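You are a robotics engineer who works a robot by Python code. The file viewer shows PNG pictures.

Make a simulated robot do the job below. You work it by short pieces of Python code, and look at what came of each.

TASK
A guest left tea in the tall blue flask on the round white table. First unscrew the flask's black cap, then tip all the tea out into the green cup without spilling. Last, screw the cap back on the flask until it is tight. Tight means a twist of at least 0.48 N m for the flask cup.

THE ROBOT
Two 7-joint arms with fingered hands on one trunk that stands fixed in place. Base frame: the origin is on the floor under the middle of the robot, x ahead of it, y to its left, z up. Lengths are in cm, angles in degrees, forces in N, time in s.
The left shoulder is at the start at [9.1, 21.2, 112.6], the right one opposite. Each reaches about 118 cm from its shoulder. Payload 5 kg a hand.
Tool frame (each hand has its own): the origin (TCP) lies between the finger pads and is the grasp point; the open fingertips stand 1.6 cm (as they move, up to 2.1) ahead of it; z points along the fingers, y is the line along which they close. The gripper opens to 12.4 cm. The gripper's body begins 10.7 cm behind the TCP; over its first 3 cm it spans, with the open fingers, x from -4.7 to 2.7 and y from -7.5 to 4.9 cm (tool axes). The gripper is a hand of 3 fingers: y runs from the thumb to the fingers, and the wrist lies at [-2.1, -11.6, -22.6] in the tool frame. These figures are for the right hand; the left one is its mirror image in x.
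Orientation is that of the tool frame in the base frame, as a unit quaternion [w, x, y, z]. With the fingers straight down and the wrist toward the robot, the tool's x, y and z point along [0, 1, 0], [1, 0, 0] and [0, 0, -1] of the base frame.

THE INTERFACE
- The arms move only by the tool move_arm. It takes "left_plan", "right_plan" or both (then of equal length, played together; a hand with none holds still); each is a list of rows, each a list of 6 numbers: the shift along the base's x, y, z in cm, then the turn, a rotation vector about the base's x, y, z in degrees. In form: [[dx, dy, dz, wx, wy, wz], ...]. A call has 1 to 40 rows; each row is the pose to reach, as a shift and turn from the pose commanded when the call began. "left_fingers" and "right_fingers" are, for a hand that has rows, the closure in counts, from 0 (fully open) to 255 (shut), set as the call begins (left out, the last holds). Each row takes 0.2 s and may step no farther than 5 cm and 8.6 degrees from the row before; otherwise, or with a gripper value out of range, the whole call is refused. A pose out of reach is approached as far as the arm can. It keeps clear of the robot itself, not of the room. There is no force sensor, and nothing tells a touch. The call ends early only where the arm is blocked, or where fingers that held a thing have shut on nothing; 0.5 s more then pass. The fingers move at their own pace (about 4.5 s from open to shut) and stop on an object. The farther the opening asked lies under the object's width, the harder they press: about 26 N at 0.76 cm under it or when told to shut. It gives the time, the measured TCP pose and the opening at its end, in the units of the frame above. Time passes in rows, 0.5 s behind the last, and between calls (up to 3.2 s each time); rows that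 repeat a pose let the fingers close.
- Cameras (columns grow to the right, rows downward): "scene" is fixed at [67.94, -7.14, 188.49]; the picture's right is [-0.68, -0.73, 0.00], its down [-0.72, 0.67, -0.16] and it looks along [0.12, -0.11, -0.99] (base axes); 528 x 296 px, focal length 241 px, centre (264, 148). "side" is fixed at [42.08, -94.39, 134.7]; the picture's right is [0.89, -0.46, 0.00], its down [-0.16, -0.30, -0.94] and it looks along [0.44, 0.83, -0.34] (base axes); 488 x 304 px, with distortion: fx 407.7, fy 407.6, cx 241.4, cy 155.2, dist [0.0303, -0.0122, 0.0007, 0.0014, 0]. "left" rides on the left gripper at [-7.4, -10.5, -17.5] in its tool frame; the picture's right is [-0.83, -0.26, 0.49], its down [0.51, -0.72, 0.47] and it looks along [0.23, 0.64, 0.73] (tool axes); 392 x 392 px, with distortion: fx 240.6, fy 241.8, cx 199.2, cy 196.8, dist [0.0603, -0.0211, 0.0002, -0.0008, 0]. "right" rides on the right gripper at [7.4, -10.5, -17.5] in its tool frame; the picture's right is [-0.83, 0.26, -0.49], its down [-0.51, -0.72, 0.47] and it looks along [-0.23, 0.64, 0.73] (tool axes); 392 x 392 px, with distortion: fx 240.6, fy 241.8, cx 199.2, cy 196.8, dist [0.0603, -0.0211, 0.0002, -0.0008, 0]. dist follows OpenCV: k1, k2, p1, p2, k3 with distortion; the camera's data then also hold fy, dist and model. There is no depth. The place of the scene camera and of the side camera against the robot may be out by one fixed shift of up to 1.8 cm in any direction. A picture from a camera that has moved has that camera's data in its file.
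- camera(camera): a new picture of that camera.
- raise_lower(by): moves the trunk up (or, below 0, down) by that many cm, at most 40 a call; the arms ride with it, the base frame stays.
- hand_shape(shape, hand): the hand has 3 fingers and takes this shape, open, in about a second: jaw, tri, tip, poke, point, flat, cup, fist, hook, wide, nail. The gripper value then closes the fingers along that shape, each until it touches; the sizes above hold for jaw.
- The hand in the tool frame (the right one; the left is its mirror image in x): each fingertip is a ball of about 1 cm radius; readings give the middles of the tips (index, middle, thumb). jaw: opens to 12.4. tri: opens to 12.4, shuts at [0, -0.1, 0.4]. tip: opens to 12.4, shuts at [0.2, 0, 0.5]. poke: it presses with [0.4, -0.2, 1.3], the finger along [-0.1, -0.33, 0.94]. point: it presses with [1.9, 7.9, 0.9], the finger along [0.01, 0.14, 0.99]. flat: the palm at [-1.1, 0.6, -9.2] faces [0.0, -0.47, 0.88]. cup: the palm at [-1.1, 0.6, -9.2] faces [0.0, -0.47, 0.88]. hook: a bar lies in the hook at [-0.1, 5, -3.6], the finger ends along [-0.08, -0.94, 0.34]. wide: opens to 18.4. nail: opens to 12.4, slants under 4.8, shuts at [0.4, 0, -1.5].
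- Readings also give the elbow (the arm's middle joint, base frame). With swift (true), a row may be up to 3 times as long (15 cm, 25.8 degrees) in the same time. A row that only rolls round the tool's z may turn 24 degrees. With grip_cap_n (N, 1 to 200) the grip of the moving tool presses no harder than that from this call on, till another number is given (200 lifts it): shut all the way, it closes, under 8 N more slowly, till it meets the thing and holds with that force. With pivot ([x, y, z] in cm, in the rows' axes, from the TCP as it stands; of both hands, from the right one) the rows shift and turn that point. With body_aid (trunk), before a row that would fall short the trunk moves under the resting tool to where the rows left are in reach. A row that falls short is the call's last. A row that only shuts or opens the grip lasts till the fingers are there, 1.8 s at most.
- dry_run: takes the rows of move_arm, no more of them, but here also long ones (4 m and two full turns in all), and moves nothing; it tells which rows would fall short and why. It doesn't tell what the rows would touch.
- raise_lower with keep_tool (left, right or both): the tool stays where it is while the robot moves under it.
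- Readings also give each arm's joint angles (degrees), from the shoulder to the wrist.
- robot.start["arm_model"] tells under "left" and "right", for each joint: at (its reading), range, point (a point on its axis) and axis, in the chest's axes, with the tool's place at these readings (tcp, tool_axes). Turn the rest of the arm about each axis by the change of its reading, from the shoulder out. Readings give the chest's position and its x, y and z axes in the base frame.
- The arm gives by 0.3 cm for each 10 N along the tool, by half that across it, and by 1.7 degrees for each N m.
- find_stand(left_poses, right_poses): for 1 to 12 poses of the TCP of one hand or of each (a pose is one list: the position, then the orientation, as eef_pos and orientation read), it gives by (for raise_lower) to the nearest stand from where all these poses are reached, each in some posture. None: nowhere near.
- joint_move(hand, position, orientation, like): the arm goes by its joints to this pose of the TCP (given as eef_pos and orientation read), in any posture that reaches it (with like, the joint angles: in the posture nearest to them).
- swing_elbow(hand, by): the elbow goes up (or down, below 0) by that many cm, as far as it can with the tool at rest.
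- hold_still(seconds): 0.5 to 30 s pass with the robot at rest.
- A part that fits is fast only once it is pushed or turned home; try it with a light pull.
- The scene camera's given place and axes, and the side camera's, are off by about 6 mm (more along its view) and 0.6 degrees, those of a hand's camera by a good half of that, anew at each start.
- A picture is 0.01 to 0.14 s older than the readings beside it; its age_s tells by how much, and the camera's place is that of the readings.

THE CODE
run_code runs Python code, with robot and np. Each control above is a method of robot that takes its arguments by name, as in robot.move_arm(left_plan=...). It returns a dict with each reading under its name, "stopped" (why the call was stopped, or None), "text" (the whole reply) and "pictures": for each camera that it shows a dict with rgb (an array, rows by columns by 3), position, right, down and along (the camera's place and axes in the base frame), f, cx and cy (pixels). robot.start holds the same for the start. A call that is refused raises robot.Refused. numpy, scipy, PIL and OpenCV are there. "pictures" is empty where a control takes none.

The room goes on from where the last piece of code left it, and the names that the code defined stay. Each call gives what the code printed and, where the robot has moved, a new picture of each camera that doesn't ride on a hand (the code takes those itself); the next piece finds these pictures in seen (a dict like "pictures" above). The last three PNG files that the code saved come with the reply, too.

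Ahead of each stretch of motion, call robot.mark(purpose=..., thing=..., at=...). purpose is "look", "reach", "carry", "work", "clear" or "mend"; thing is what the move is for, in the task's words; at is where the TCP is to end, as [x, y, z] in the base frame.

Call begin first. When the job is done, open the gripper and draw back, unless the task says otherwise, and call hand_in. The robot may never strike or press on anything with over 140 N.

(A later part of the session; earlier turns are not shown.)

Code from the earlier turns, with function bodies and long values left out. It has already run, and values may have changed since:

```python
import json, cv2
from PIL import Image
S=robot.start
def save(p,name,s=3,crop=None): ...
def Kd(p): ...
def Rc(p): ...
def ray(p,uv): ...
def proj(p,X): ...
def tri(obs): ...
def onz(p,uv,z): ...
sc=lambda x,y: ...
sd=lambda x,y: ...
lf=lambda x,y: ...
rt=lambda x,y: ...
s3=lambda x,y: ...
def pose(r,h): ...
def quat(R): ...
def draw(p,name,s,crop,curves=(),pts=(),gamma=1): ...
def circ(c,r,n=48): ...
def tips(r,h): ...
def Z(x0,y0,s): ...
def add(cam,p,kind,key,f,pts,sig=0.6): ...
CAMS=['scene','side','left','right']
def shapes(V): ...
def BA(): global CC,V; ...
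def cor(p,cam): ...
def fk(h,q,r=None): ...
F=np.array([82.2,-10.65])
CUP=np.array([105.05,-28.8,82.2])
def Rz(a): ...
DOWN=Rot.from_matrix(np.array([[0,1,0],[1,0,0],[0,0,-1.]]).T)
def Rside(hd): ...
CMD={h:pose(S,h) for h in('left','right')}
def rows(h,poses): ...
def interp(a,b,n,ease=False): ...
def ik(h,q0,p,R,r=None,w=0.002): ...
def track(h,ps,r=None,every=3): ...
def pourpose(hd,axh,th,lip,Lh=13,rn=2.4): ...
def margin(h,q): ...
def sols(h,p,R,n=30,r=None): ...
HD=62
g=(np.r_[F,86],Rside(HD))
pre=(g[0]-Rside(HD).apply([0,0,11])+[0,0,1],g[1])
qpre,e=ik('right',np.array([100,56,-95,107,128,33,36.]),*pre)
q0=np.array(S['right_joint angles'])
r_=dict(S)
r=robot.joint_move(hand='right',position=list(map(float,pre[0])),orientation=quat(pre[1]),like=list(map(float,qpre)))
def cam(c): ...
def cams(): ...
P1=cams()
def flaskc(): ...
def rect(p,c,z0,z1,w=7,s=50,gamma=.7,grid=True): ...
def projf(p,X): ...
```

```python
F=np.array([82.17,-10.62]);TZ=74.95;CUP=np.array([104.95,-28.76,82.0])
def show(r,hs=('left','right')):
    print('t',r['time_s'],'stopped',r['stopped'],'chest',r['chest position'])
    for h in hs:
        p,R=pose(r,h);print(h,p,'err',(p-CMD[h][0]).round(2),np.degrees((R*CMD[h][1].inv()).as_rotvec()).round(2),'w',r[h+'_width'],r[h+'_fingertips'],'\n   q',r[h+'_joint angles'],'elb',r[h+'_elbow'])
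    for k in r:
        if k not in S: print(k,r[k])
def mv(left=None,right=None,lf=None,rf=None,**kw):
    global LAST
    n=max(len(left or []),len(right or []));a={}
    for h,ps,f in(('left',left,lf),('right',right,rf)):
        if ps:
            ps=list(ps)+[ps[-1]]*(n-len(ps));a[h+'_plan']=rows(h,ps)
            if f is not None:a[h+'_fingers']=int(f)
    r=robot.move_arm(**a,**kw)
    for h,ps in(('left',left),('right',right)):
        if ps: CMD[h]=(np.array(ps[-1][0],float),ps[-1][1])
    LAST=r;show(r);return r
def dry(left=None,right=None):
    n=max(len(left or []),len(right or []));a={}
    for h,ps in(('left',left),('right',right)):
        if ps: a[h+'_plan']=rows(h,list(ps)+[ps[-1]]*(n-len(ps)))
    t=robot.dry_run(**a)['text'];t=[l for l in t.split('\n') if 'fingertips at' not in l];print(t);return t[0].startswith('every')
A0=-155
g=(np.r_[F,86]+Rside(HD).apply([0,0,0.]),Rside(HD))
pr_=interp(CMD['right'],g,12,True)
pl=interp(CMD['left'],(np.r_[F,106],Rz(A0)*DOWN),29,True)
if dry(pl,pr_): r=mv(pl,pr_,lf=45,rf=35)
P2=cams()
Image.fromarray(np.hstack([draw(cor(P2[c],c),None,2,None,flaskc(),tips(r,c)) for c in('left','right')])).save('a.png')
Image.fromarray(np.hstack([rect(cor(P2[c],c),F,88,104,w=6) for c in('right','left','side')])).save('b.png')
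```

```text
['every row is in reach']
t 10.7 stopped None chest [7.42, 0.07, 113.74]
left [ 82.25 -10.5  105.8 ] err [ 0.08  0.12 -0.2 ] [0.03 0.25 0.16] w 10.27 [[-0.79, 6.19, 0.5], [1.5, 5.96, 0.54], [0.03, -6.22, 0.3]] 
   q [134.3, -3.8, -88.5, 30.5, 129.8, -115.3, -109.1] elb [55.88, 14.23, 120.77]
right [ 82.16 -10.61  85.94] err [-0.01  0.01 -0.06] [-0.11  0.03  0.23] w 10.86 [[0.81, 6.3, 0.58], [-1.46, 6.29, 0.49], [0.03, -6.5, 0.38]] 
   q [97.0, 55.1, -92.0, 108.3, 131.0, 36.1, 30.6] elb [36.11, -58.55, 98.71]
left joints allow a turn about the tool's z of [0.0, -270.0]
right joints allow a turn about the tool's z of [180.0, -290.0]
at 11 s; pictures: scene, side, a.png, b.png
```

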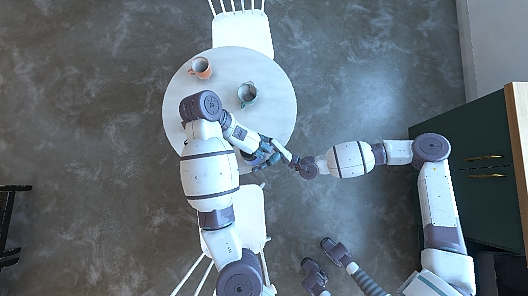

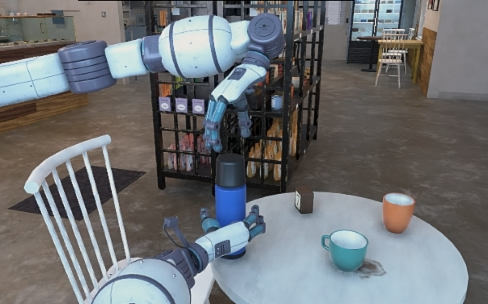

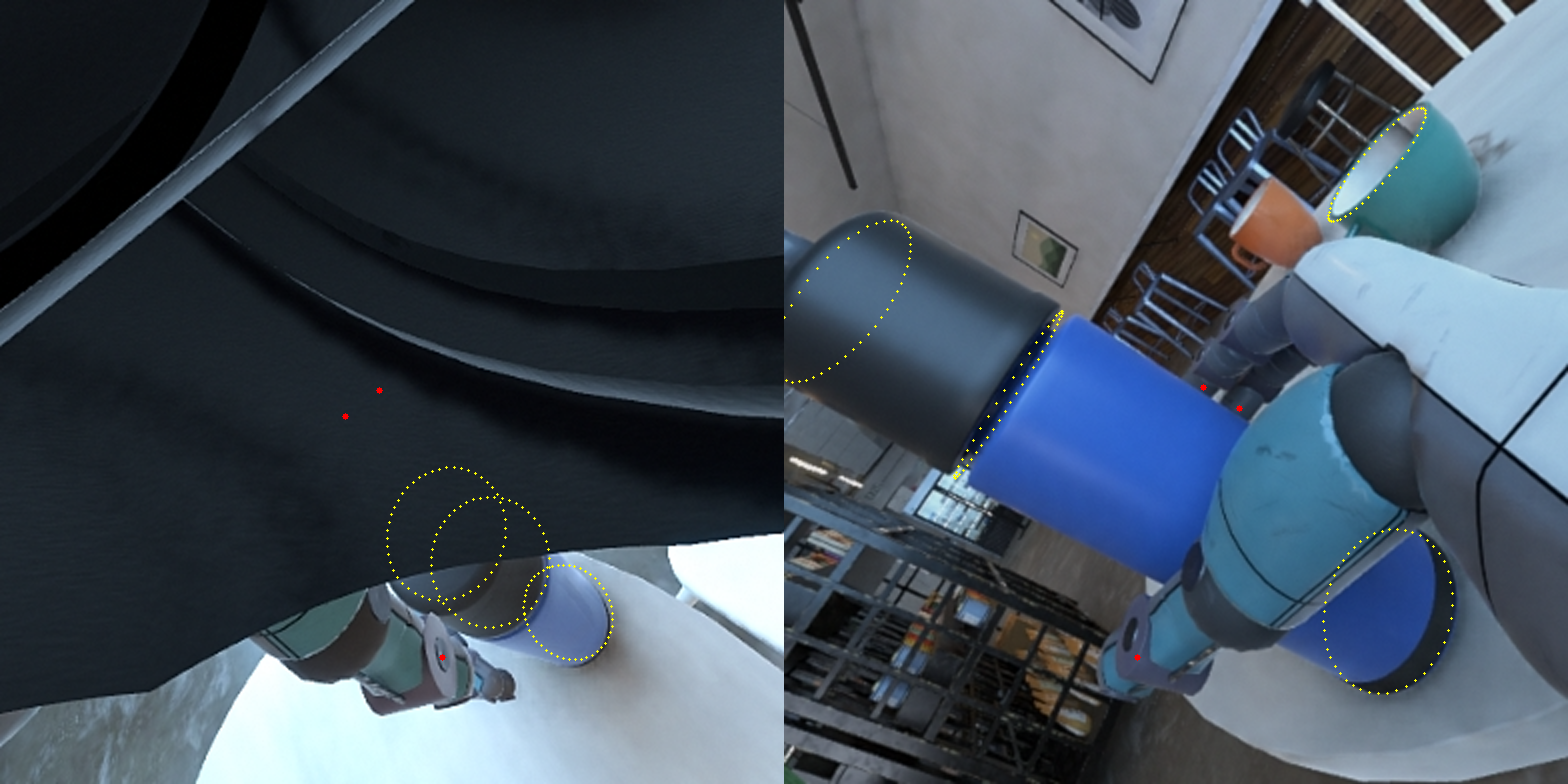

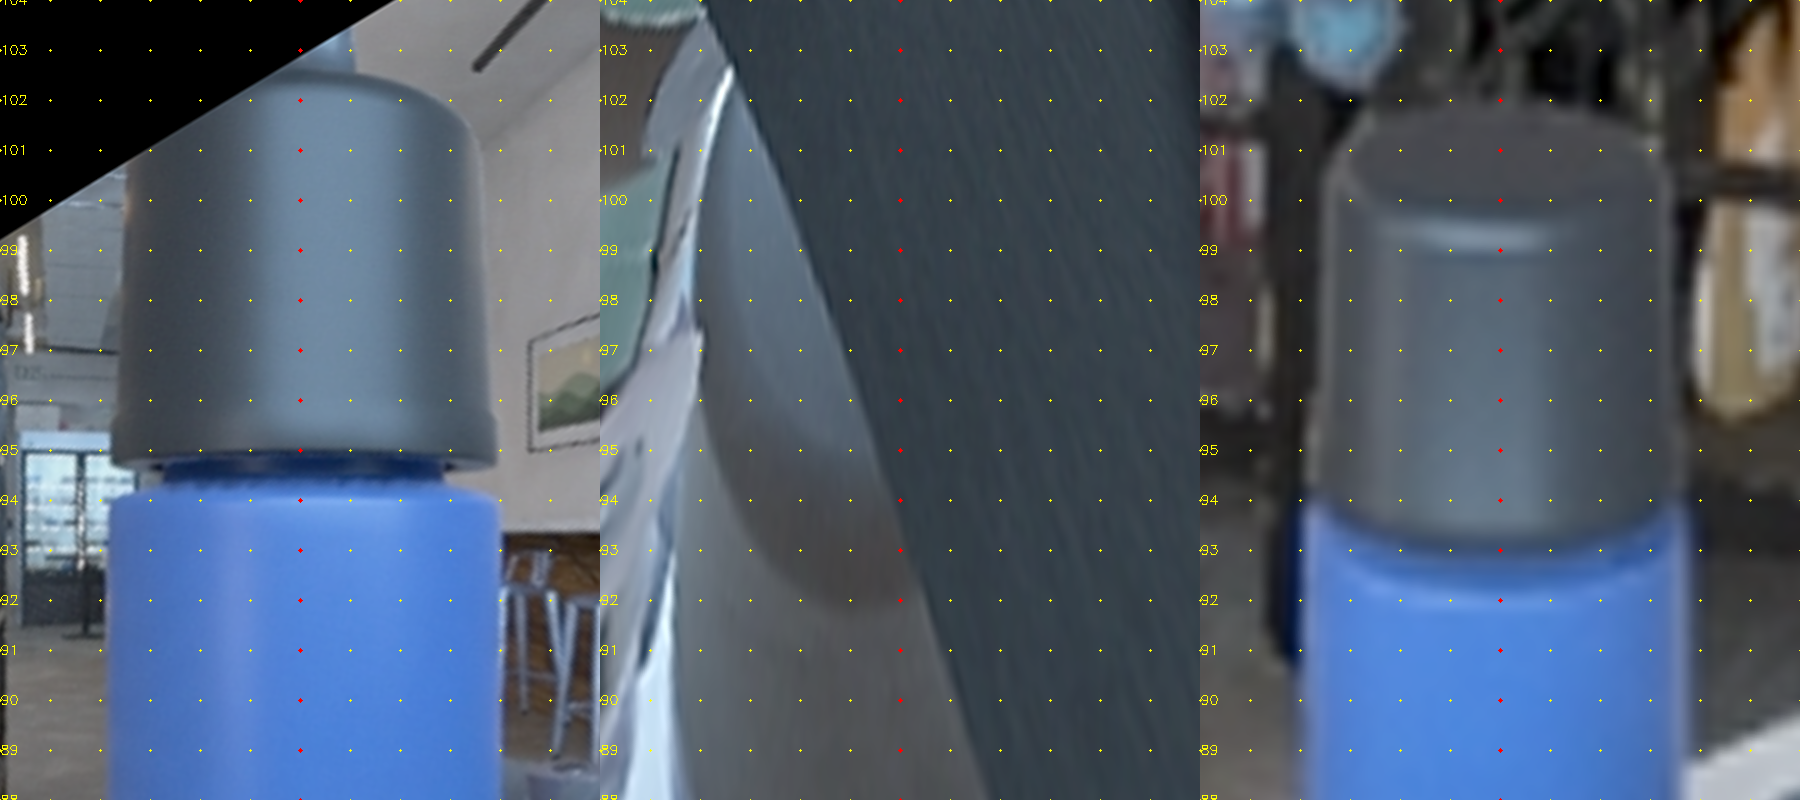

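```python
OFF=np.array([0.19,0.03,0])
def cappose(a,z,c=None):
    R=Rz(a)*DOWN;return np.r_[F if c is None else c,z]-R.apply(OFF),R
A0=-150
robot.mark(purpose='reach',thing="flask's black cap",at=[82.2,-10.6,98.3])
pl=interp(CMD['left'],cappose(A0,98.3),10,True)
for a1 in(130,140,150): dry(pl[-1:]+[cappose(a,98.3) for a in np.linspace(A0,a1,38)])
r=mv(pl,[CMD['right']],lf=55,rf=255)
P3=cams()
Image.fromarray(np.hstack([draw(cor(P3[c],c),None,2,None,flaskc(),tips(r,c)) for c in('left','right')])).save('a.png')
Image.fromarray(np.hstack([rect(cor(P3[c],c),F,88,104,w=6) for c in('right','left','side')])).save('b.png')
```

```text
['left hand would fall short: row 26, 27, 28, 29, 30, 31, 32, 33, 34, 35, 36, 37, 38, 39 (row 26: joint 5, 6 at its end (1 is at the shoulder); short by 0.1 cm and 153.0 degrees; another posture of the arm reaches the last pose; with body_aid the robot looks for a place from which the rows are in reach)']
['left hand would fall short: row 25, 26, 27, 28, 29, 30, 31, 32, 33, 34, 35, 36, 37, 38, 39 (row 25: joint 5, 6 at its end (1 is at the shoulder); short by 0.3 cm and 155.0 degrees; no clear posture reaches the last pose from here; it does with the tool turned by [-10.0, -11.0, 0.0] degrees about the base axes; with body_aid the robot looks for a place from which the rows are in reach)']
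['left hand would fall short: row 24, 25, 26, 27, 28, 29, 30, 31, 32, 33, 34, 35, 36, 37, 38, 39 (row 24: joint 5, 6 at its end (1 is at the shoulder); short by 0.1 cm and 157.0 degrees; no clear posture reaches the last pose from here; it does with the tool turned by [-7.0, -13.0, 0.0] degrees about the base axes; with body_aid the robot looks for a place from which the rows are in reach)']
t 13.1 stopped None chest [7.37, 0.05, 114.01]
left [ 82.08 -10.56  98.1 ] err [-0.02 -0.12 -0.2 ] [ 0.1  -0.06  0.16] w 9.62 [[-0.8, 5.85, 0.45], [1.54, 5.78, 0.46], [0.0, -5.94, 0.31]] 
   q [129.1, 1.1, -89.2, 40.1, 128.3, -106.0, -104.2] elb [56.73, 18.81, 117.28]
right [ 82.13 -10.6   85.93] err [-0.04  0.02 -0.07] [-0.11  0.03  0.23] w 7.3 [[0.81, 4.69, 0.48], [-1.52, 4.7, 0.51], [-0.02, -4.33, 0.49]] 
   q [96.7, 55.0, -92.0, 108.1, 130.7, 36.0, 30.9] elb [36.06, -58.2, 98.77]
left joints allow a turn about the tool's z of [20.0, -280.0]
right joints allow a turn about the tool's z of [180.0, -290.0]
at 13 s; pictures: scene, side, a.png, b.png
```

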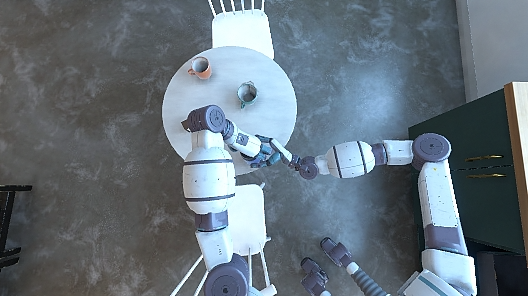

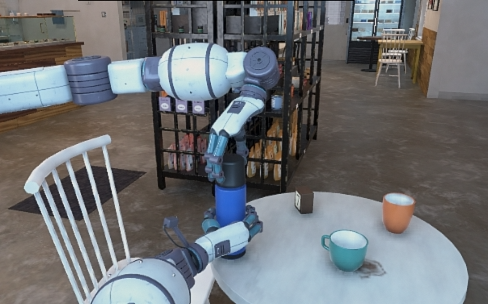

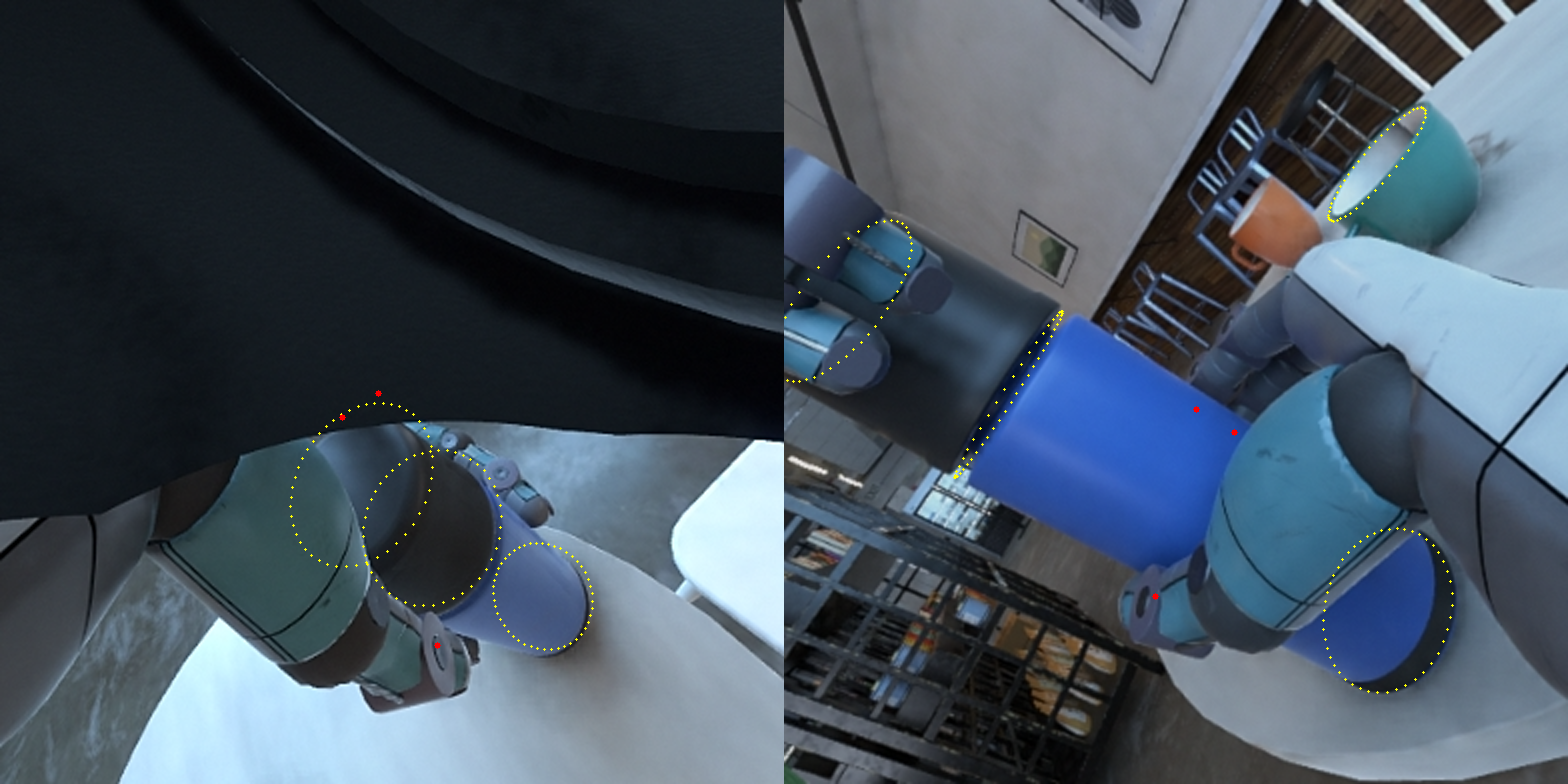

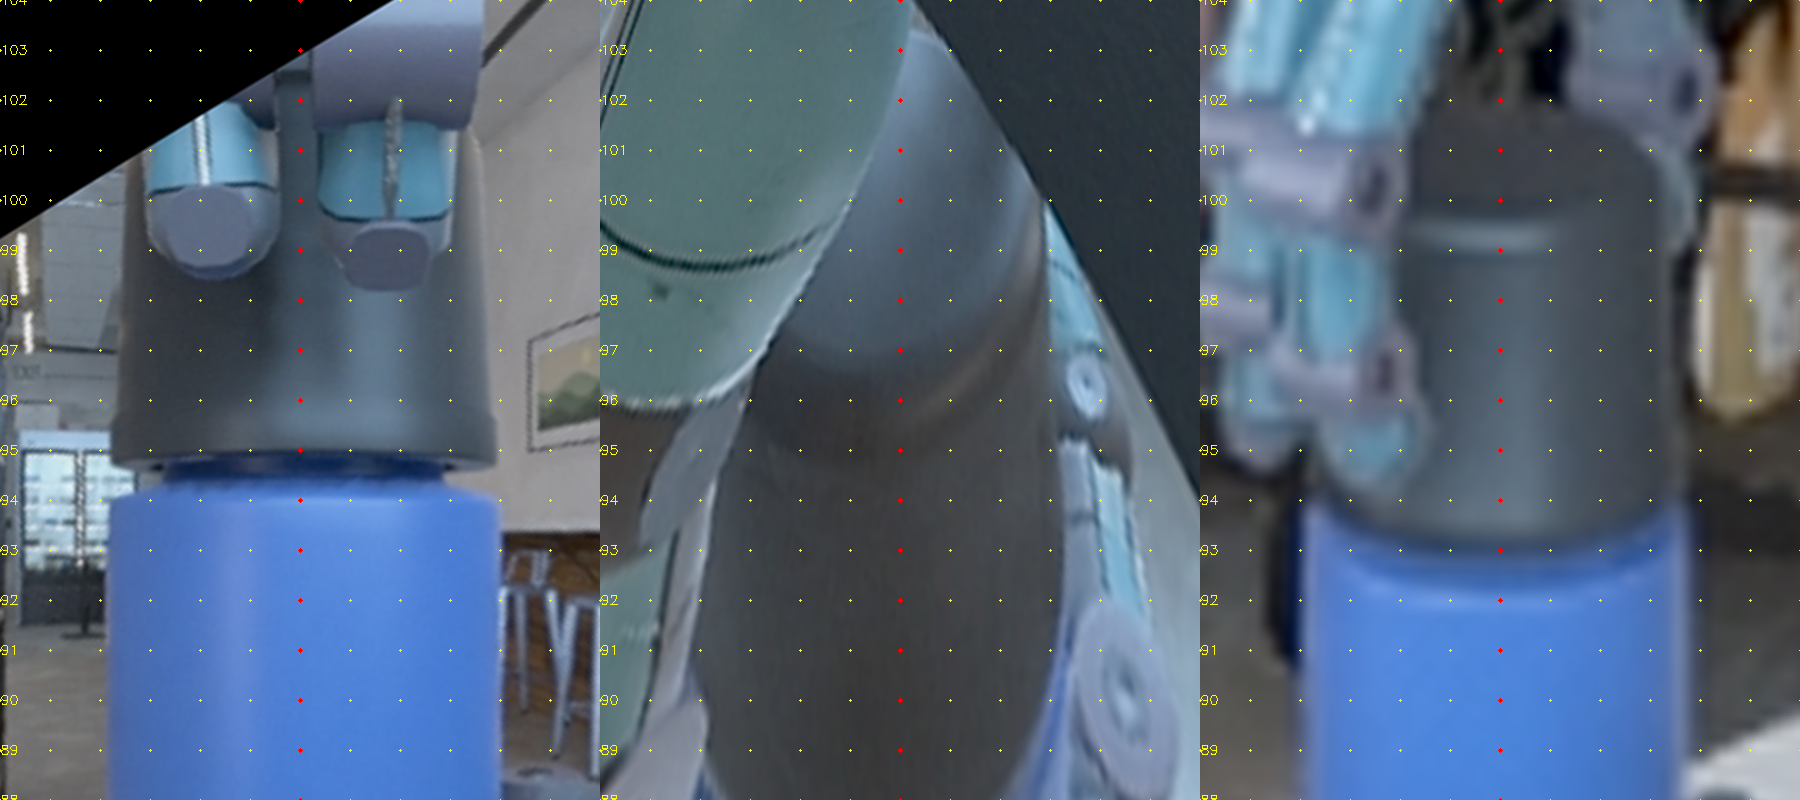

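```python
F=np.array([82.3,-10.68])
for a1,n in((130,38),(130,24),(110,30),(60,24)): dry([cappose(a,98.3+.4*(a-A0)/360) for a in np.linspace(A0,a1,n)])
print(LAST['text'])
track('left',[cappose(a,98.3) for a in np.linspace(A0,140,30)],LAST)
```

```text
['left hand would fall short: row 25, 26, 27, 28, 29, 30, 31, 32, 33, 34, 35, 36, 37, 38 (row 25: joint 5, 6 at its end (1 is at the shoulder); short by 0.1 cm and 155.0 degrees; another posture of the arm reaches the last pose; with body_aid the robot looks for a place from which the rows are in reach)']
['left hand would fall short: row 16, 17, 18, 19, 20, 21, 22, 23, 24 (row 16: joint 5, 6 at its end (1 is at the shoulder); short by 0.2 cm and 153.0 degrees; another posture of the arm reaches the last pose; with body_aid the robot looks for a place from which the rows are in reach)']
['left hand would fall short: row 22, 23, 24, 25, 26, 27, 28, 29, 30 (row 22: joint 5, 6 at its end (1 is at the shoulder); short by 0.1 cm and 148.0 degrees; another posture of the arm reaches the last pose; with body_aid the robot looks for a place from which the rows are in reach)']
['left hand would fall short: row 21, 22, 23, 24 (row 21: joint 5, 6 at its end (1 is at the shoulder); short by 0.1 cm and 153.0 degrees; another posture of the arm reaches the last pose; with body_aid the robot looks for a place from which the rows are in reach)']
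time_s: 13.1
left_eef_pos: [82.08, -10.56, 98.1]
left_orientation: [-0.001, 0.867, -0.499, 0.0]
left_width: 9.62
left_shape: jaw
left_fingertips: [[-0.8, 5.85, 0.45], [1.54, 5.78, 0.46], [0.0, -5.94, 0.31]]
left_joint angles: [129.1, 1.1, -89.2, 40.1, 128.3, -106.0, -104.2]
left_elbow: [56.73, 18.81, 117.28]
right_eef_pos: [82.13, -10.6, 85.93]
right_orientation: [-0.365, 0.606, 0.366, 0.605]
right_width: 7.3
right_shape: jaw
right_fingertips: [[0.81, 4.69, 0.48], [-1.52, 4.7, 0.51], [-0.02, -4.33, 0.49]]
right_joint angles: [96.7, 55.0, -92.0, 108.1, 130.7, 36.0, 30.9]
right_elbow: [36.06, -58.2, 98.77]
left joints allow a turn about the tool's z of: [20.0, -280.0]
right joints allow a turn about the tool's z of: [180.0, -290.0]
trunk travel left (down, up): [-31.7, 24.6]
chest position: [7.37, 0.05, 114.01]
chest axes: [[0.8285, 0.0001, -0.56], [0.0, 1.0, 0.0001], [0.56, -0.0001, 0.8285]]
2 [ 82.2 -10.5  98.3] [129.   8. -89.  51. 130. -92. -85.] 0.0 elb [ 57.  24. 117.] wr [ 91.  -3. 121.]
5 [ 82.1 -10.6  98.3] [131.  17. -92.  68. 125. -69. -54.] 0.0 elb [ 55.  32. 118.] wr [ 86.   0. 121.]
8 [ 82.1 -10.7  98.3] [ 138.   22. -102.   82.  114.  -50.  -17.] 0.0 elb [ 53.  36. 123.] wr [ 80.   1. 121.]
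11 [ 82.2 -10.8  98.3] [ 149.   20. -115.   90.   94.  -42.   33.] 0.0 elb [ 51.  35. 131.] wr [ 75.  -2. 121.]
14 [ 82.2 -10.9  98.3] [ 154.   14. -121.   93.   82.  -52.   75.] 0.0 elb [ 51.  30. 135.] wr [ 71.  -7. 121.]
17 [ 82.3 -10.9  98.3] [ 156.    6. -123.   89.   86.  -68.  101.] 0.0 elb [ 51.  23. 137.] wr [ 71. -13. 121.]
20 [ 82.4 -10.8  98.3] [ 155.   -2. -125.   78.   97.  -84.  120.] 0.0 elb [ 51.  17. 136.] wr [ 73. -18. 121.]
23 [ 82.5 -10.7  98.3] [ 151.   -8. -126.   64.  109.  -99.  137.] 0.0 elb [ 52.  12. 133.] wr [ 78. -22. 121.]
26 [ 82.5 -10.6  98.3] [ 145.  -13. -127.   46.  120. -112.  156.] 0.0 elb [ 53.   8. 128.] wr [ 84. -22. 121.]
29 [ 82.4 -10.6  98.3] [ 145.  -19. -147.   33.  151. -115.  172.] 0.61 elb [ 52.   4. 126.] wr [ 89. -19. 121.]
at 13 s; pictures: scene, side
```

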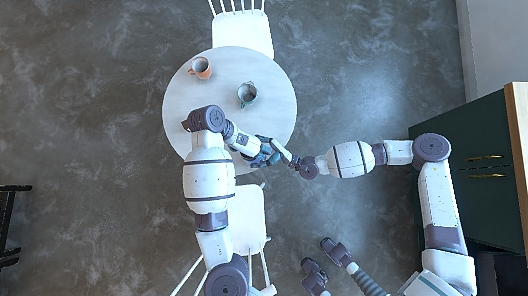

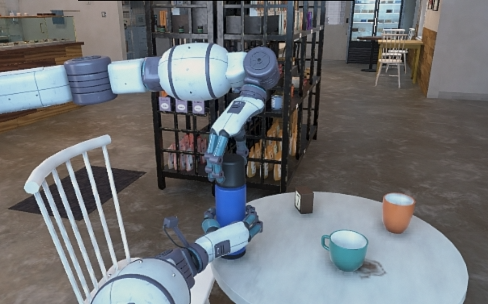

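```python
r=robot.swing_elbow(hand='left',by=-6);LAST=r;show(r)
for a1,n in((130,38),(130,24),(140,30),(110,30)): dry([cappose(a,98.3+.4*(a-A0)/360) for a in np.linspace(A0,a1,n)])
track('left',[cappose(a,98.3) for a in np.linspace(A0,140,30)],LAST)
```

```text
t 14.4 stopped None chest [7.55, -0.07, 113.79]
left [ 82.09 -10.55  98.1 ] err [-0.01 -0.11 -0.2 ] [0.   0.   0.16] w 9.62 [[-0.8, 5.85, 0.45], [1.54, 5.78, 0.46], [0.0, -5.94, 0.31]] 
   q [120.5, -1.0, -63.0, 40.2, 104.3, -114.8, -99.5] elb [57.0, 17.48, 111.16]
right [ 82.16 -10.57  85.95] err [-0.01  0.05 -0.05] [-0.11  0.03  0.23] w 6.42 [[0.95, 4.48, 0.43], [-1.53, 4.46, 0.47], [0.04, -4.23, 0.3]] 
   q [97.0, 55.0, -92.0, 108.3, 131.1, 36.0, 30.6] elb [36.03, -57.99, 98.8]
['left hand would fall short: row 25, 26, 27, 28, 29, 30, 31, 32, 33, 34, 35, 36, 37, 38 (row 25: joint 5, 6 at its end (1 is at the shoulder); short by 0.1 cm and 155.0 degrees; another posture of the arm reaches the last pose; with body_aid the robot looks for a place from which the rows are in reach)']
['left hand would fall short: row 16, 17, 18, 19, 20, 21, 22, 23, 24 (row 16: joint 5, 6 at its end (1 is at the shoulder); short by 0.2 cm and 153.0 degrees; another posture of the arm reaches the last pose; with body_aid the robot looks for a place from which the rows are in reach)']
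['left hand would fall short: row 19, 20, 21, 22, 23, 24, 25, 26, 27, 28, 29, 30 (row 19: joint 5, 6 at its end (1 is at the shoulder); short by 0.0 cm and 157.0 degrees; no clear posture reaches the last pose from here; it does with the tool turned by [-10.0, -11.0, 0.0] degrees about the base axes; with body_aid the robot looks for a place from which the rows are in reach)']
['left hand would fall short: row 22, 23, 24, 25, 26, 27, 28, 29, 30 (row 22: joint 5, 6 at its end (1 is at the shoulder); short by 0.1 cm and 148.0 degrees; another posture of the arm reaches the last pose; with body_aid the robot looks for a place from which the rows are in reach)']
2 [ 82.2 -10.5  98.3] [ 117.    5.  -61.   52.  104. -104.  -78.] 0.0 elb [ 57.  22. 109.] wr [ 91.  -3. 121.]
5 [ 82.1 -10.6  98.3] [114.  13. -60.  68.  97. -87. -47.] 0.0 elb [ 56.  29. 106.] wr [ 86.   0. 121.]
8 [ 82.1 -10.7  98.3] [113.  19. -62.  82.  83. -76. -12.] 0.0 elb [ 55.  34. 105.] wr [ 80.   1. 121.]
11 [ 82.2 -10.8  98.3] [113.  20. -65.  91.  64. -78.  25.] 0.0 elb [ 55.  35. 106.] wr [ 75.  -2. 121.]
14 [ 82.2 -10.9  98.3] [115.  17. -68.  93.  49. -91.  57.] 0.0 elb [ 55.  32. 106.] wr [ 71.  -7. 121.]
17 [ 82.3 -10.9  98.3] [ 116.   11.  -69.   89.   42. -108.   82.] 0.0 elb [ 57.  27. 107.] wr [ 71. -13. 121.]
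20 [ 82.4 -10.8  98.3] [ 127.    6.  -84.   79.   58. -115.  113.] 0.0 elb [ 57.  23. 115.] wr [ 73. -18. 121.]
23 [ 82.5 -10.7  98.3] [ 138.   -2. -101.   64.   84. -115.  139.] 0.0 elb [ 56.  16. 123.] wr [ 78. -22. 121.]
26 [ 82.5 -10.6  98.3] [ 143.  -11. -120.   47.  113. -115.  158.] 0.0 elb [ 54.   9. 126.] wr [ 84. -22. 121.]
29 [ 82.4 -10.6  98.3] [ 145.  -18. -147.   34.  151. -115.  172.] 0.63 elb [ 52.   4. 126.] wr [ 89. -19. 121.]
at 14 s; pictures: scene, side
```

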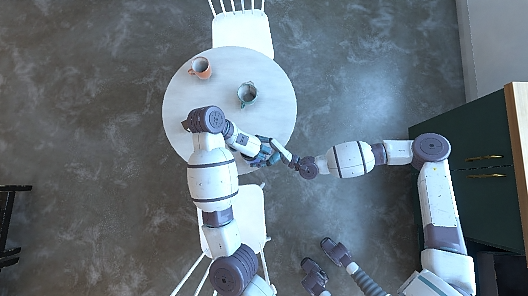

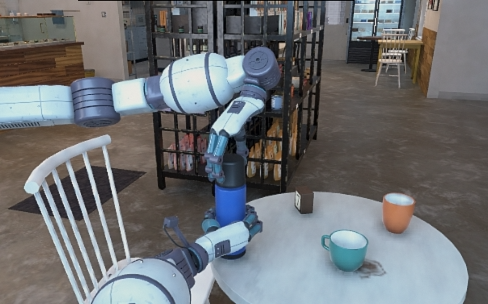

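```python
def rows(h,poses):
    p0,R0=CMD[h];out=[];prev=np.zeros(3)
    for p,R in poses:
        v=np.degrees((R*R0.inv()).as_rotvec());n=np.linalg.norm(v)
        if n>1e-6: v=min([v/n*(n+360*k) for k in(-2,-1,0,1)],key=lambda u:np.linalg.norm(u-prev))
        prev=v;out.append(list(map(float,np.r_[np.array(p)-p0,v])))
    return out
for a1,n in((130,38),(130,24),(140,30)): dry([cappose(a,98.3+.4*(a-A0)/360) for a in np.linspace(A0,a1,n)])
def look(z0=88,z1=104,c=None):
    Q=cams();c=F if c is None else c
    Image.fromarray(np.hstack([draw(cor(Q[k],k),None,2,None,flaskc()[:1]+flaskc()[3:],tips(LAST,k)) for k in('left','right')])).save('a.png')
    Image.fromarray(np.hstack([rect(cor(Q[k],k),c,z0,z1,w=6) for k in('right','left','side')])).save('b.png')
    return Q
P4=look()
```

```text
['every row is in reach']
['every row is in reach']
['left hand would fall short: row 30 (row 30: joint 3, 6 at its end (1 is at the shoulder); short by 0.2 cm and 5.0 degrees; no clear posture reaches the last pose from here; it does with the tool turned by [-10.0, -11.0, 0.0] degrees about the base axes; with body_aid the robot looks for a place from which the rows are in reach)']
at 14 s; pictures: scene, side, a.png, b.png
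```

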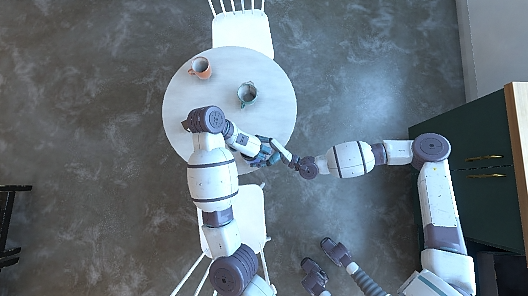

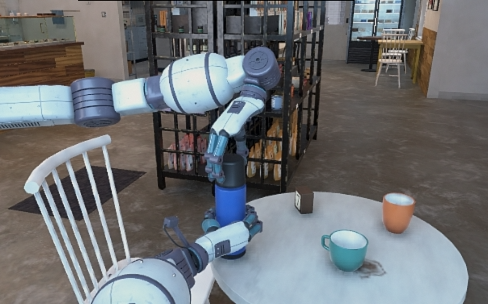

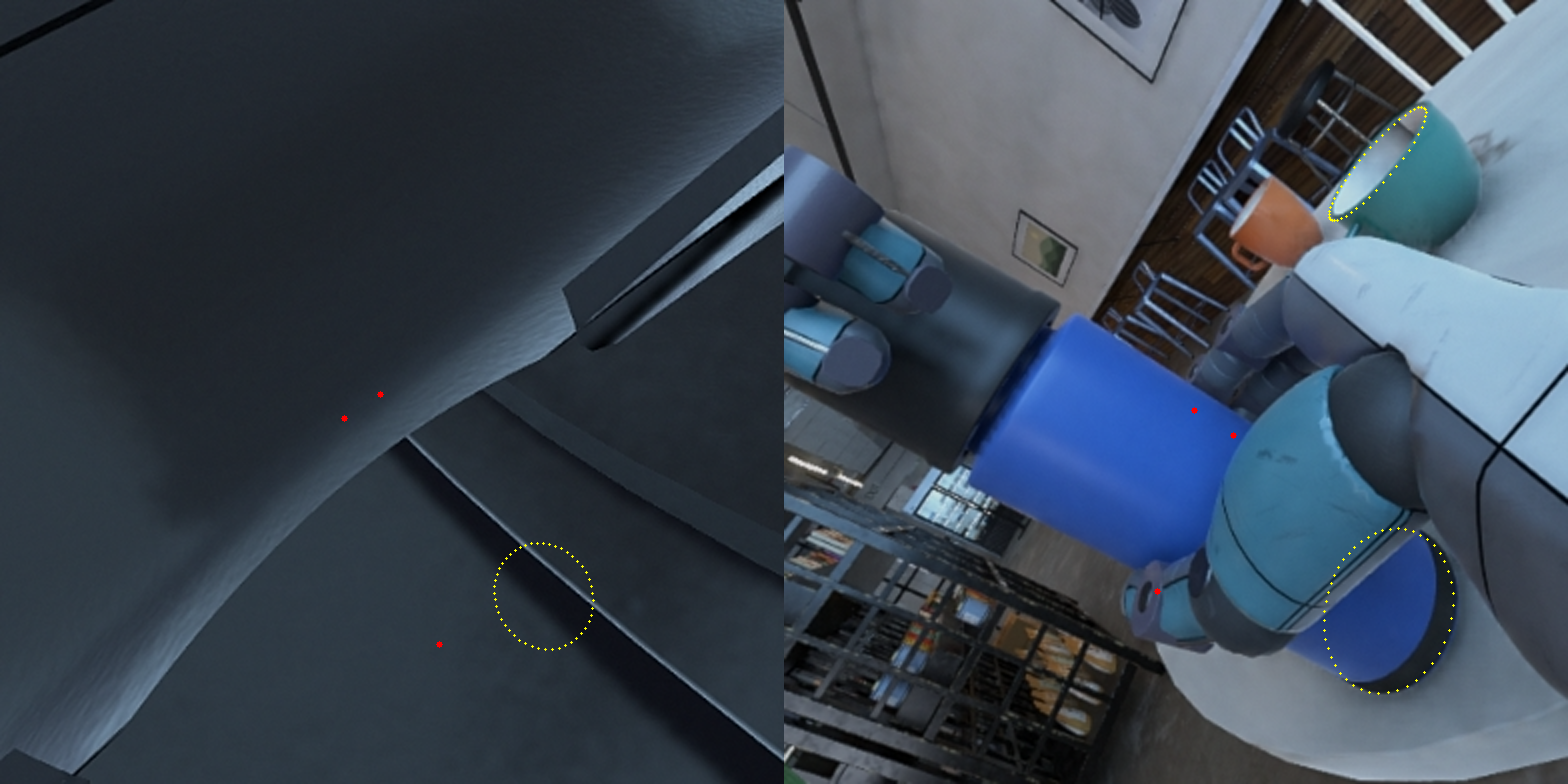

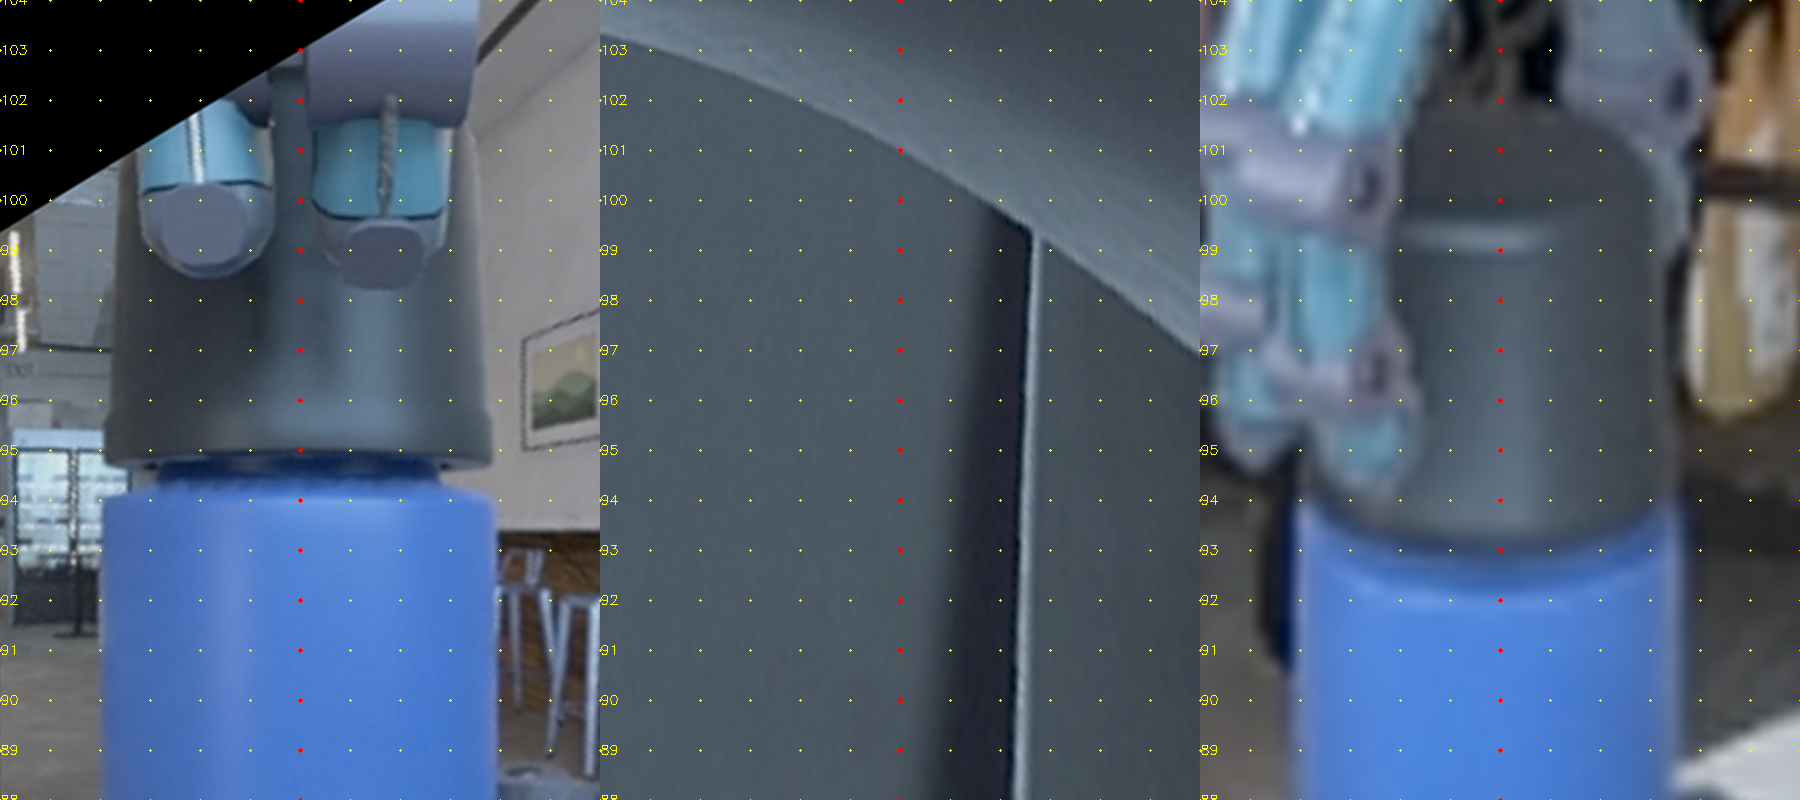

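```python
F=np.array([82.25,-10.65]);ZC=98.3
r=mv([cappose(A0,ZC)]*8,lf=255)
Pa=cams()
robot.mark(purpose='work',thing="flask's black cap",at=[82.2,-10.6,98.6])
def ease(a,b,vmax,ramp=3):
    d=abs(b-a);n=int(np.ceil(d/vmax))+ramp
    v=np.minimum(1,np.minimum(np.arange(1,n+1),np.arange(n,0,-1))/(ramp+1));return a+(b-a)*np.cumsum(v)/v.sum()
r=mv([cappose(a,ZC+.4*(a-A0)/360) for a in ease(A0,-70,8)])
P5=look()
Image.fromarray(np.hstack([rect(cor(Q['right'],'right'),F,90,101,w=5,s=60) for Q in(P4,Pa,P5)])).save('c.png')
```

```text
t 17.3 stopped None chest [7.54, -0.06, 113.8]
left [ 82.24 -10.59  98.15] err [ 0.06 -0.12 -0.15] [ 0.1  -0.06 -0.  ] w 6.34 [[-0.8, 4.3, 0.53], [1.63, 4.36, 0.51], [0.04, -4.28, 0.42]] 
   q [120.7, -1.2, -63.2, 39.7, 104.2, -114.8, -99.8] elb [56.83, 16.98, 111.39]
right [ 82.17 -10.57  85.94] err [ 0.    0.05 -0.06] [-0.18 -0.01  0.16] w 6.42 [[0.95, 4.48, 0.43], [-1.53, 4.46, 0.47], [0.04, -4.23, 0.3]] 
   q [97.0, 55.0, -92.0, 108.3, 131.1, 35.9, 30.6] elb [36.03, -57.99, 98.8]
left joints allow a turn about the tool's z of [10.0, -280.0]
t 20.2 stopped None chest [7.54, -0.07, 113.76]
left [ 82.13 -10.64  98.25] err [ 0.07  0.05 -0.14] [-0.13  0.09 -0.19] w 6.12 [[-0.8, 4.3, 0.53], [1.59, 4.14, 0.49], [-0.19, -4.31, 0.4]] 
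   q [120.0, 21.8, -73.4, 81.7, 91.5, -67.9, -12.1] elb [54.64, 35.91, 110.44]
right [ 82.22 -10.67  86.12] err [ 0.05 -0.05  0.12] [-0.07 -0.04  0.05] w 6.32 [[0.95, 4.48, 0.43], [-1.53, 4.46, 0.47], [0.04, -4.23, 0.3]] 
   q [96.8, 54.9, -91.8, 108.2, 130.8, 36.0, 30.9] elb [35.92, -58.04, 98.59]
left joints allow a turn about the tool's z of [90.0, -200.0]
at 20 s; pictures: scene, side, a.png, b.png, c.png
```

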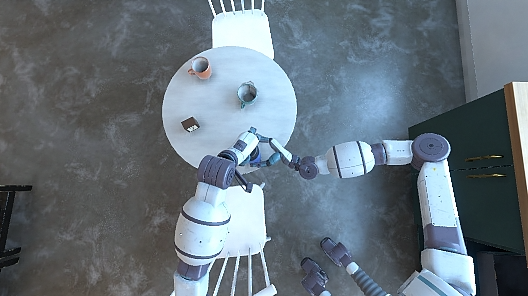

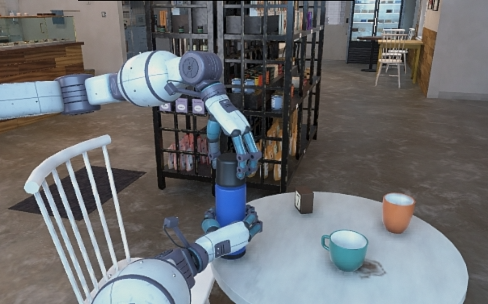

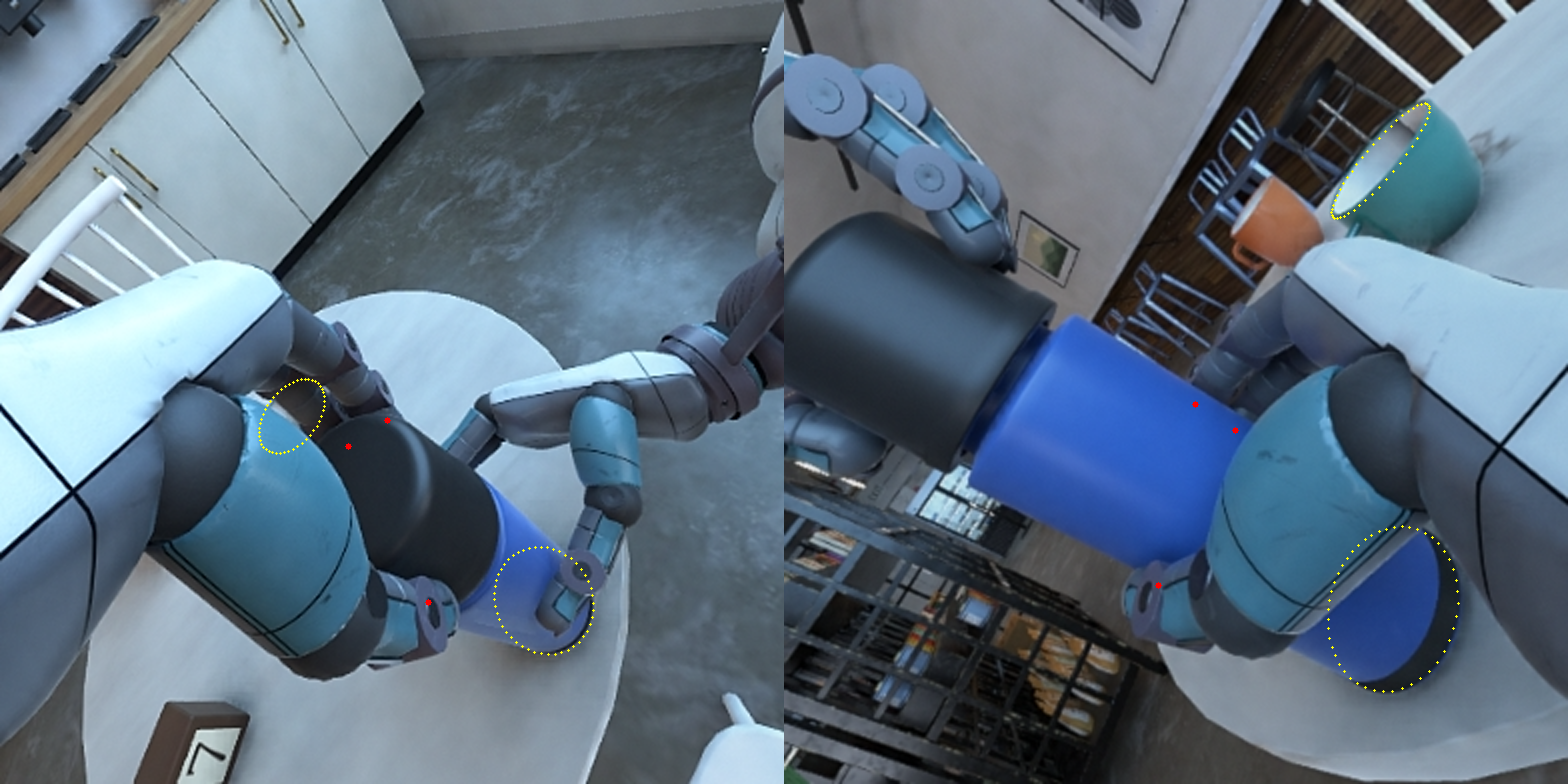

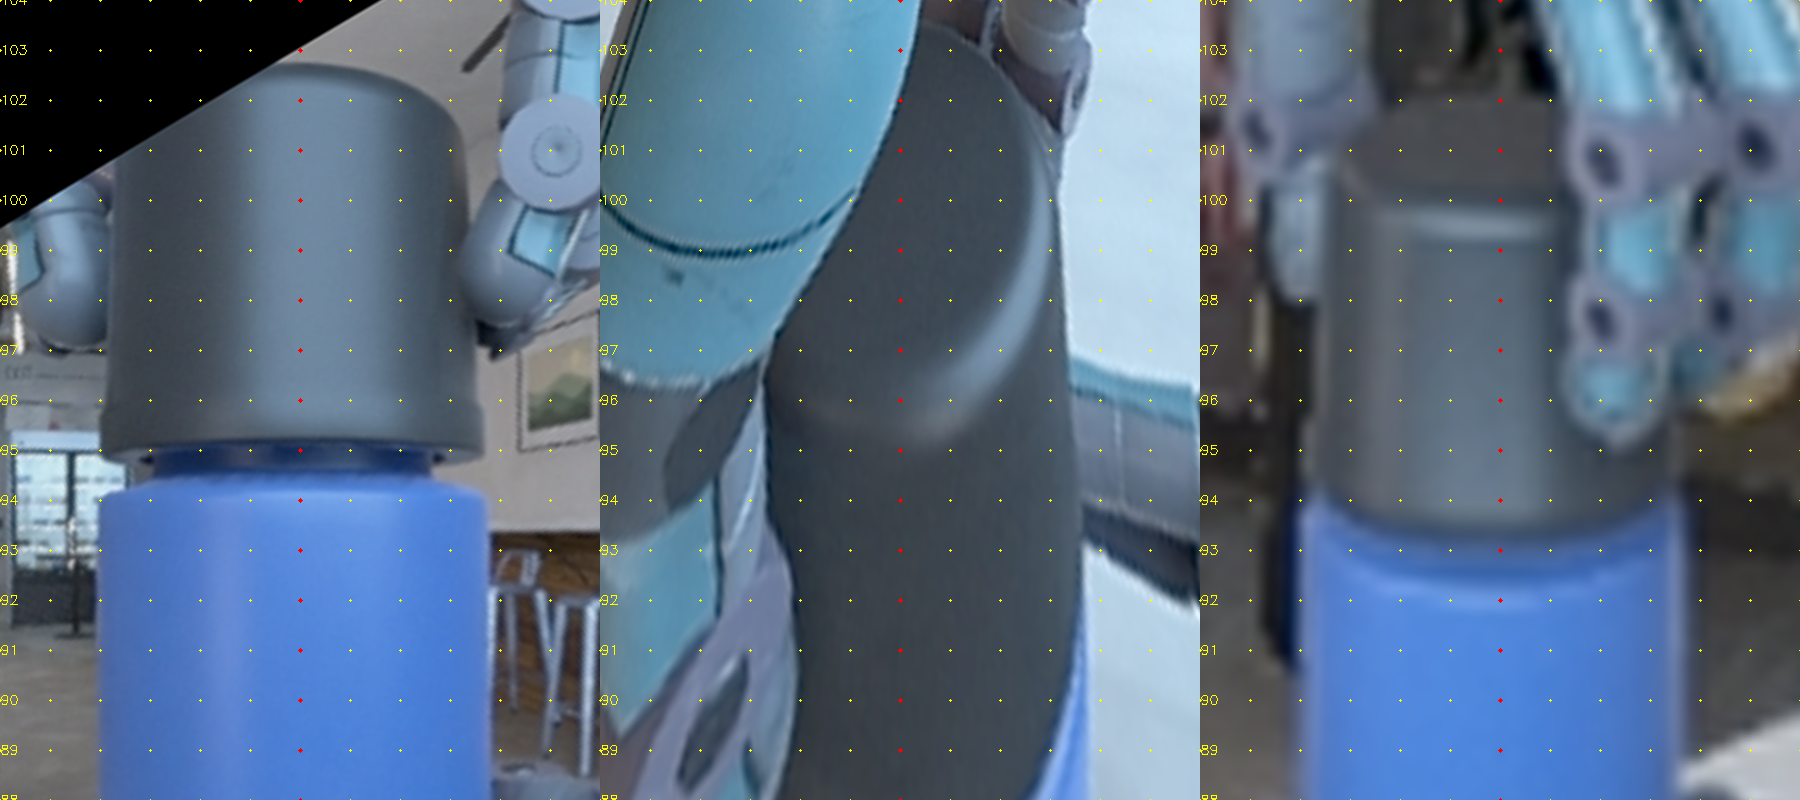

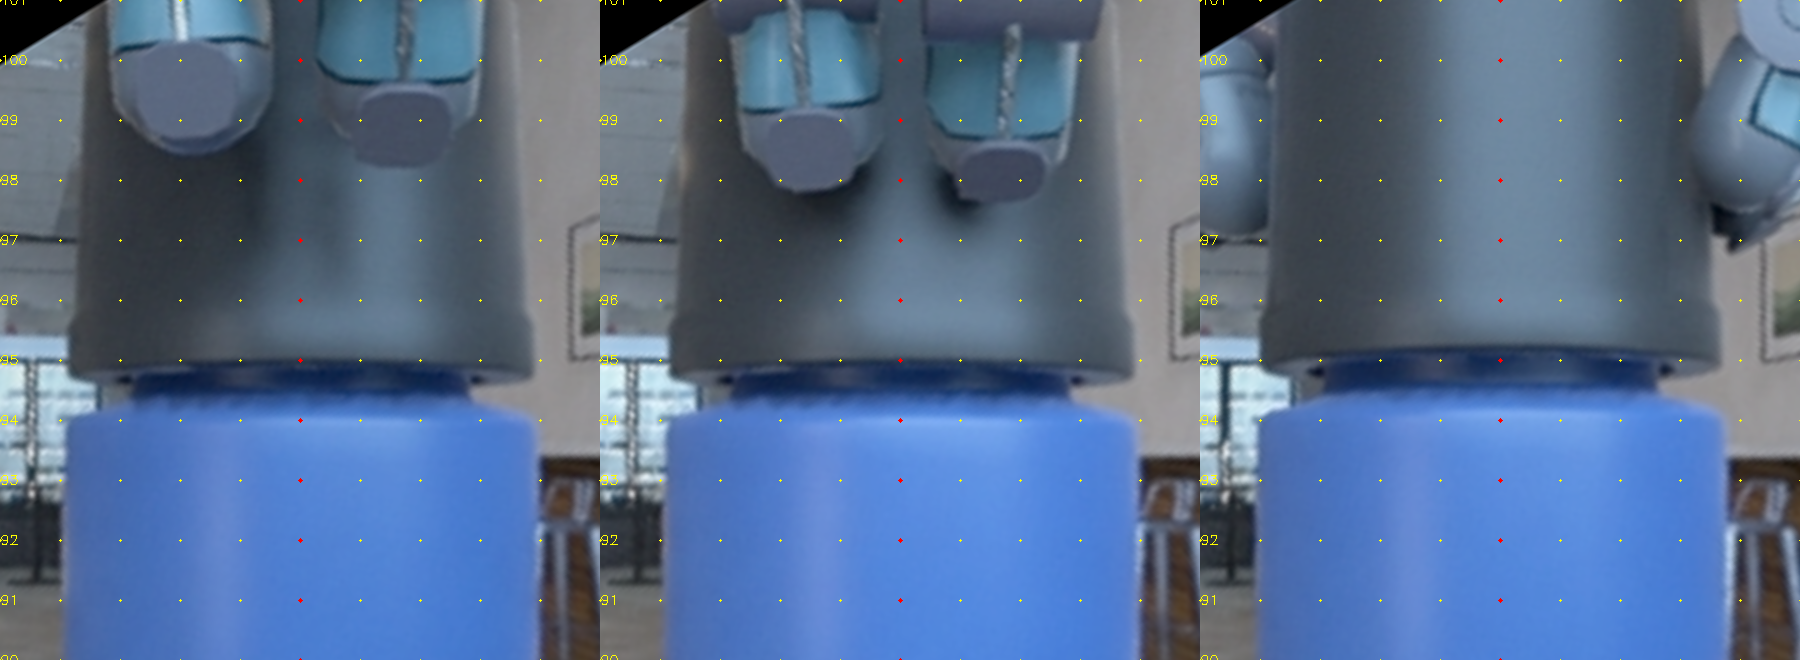

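```python
REF=cor(P4['right'],'right')
def fixr(Q):
    q=dict(REF);q['rgb']=Q['right']['rgb'];return q
def gaps(*Qs,name='c.png',z0=91,z1=99):
    Image.fromarray(np.hstack([rect(fixr(Q),F,z0,z1,w=5,s=60) for Q in Qs])).save(name)
pl=[cappose(a,ZC+.43*(a-A0)/360+.25*np.clip((a-90)/40,0,1)) for a in ease(-70,130,8.2)]
if dry(pl): r=mv(pl)
P6=look();gaps(P4,P5,P6)
```

```text
['every row is in reach']
t 26.3 stopped None chest [7.6, -0.08, 113.79]
left [ 82.53 -10.58  98.41] err [ 0.12 -0.03 -0.47] [-0.15  0.07 -0.12] w 6.2 [[-0.95, 4.19, 0.49], [1.59, 4.14, 0.49], [-0.03, -4.3, 0.43]] 
   q [145.8, -19.0, -145.5, 34.8, 144.7, -114.8, 164.2] elb [51.77, 3.69, 126.3]
right [ 82.17 -10.45  86.08] err [0.   0.17 0.08] [ 0.08 -0.14 -0.02] w 6.36 [[0.96, 4.31, 0.51], [-1.53, 4.34, 0.54], [-0.02, -4.37, 0.42]] 
   q [96.6, 55.0, -91.7, 108.2, 130.6, 36.1, 31.0] elb [36.06, -58.14, 98.87]
left joints allow a turn about the tool's z of [290.0, 0.0]
at 26 s; pictures: scene, side, a.png, b.png, c.png
```

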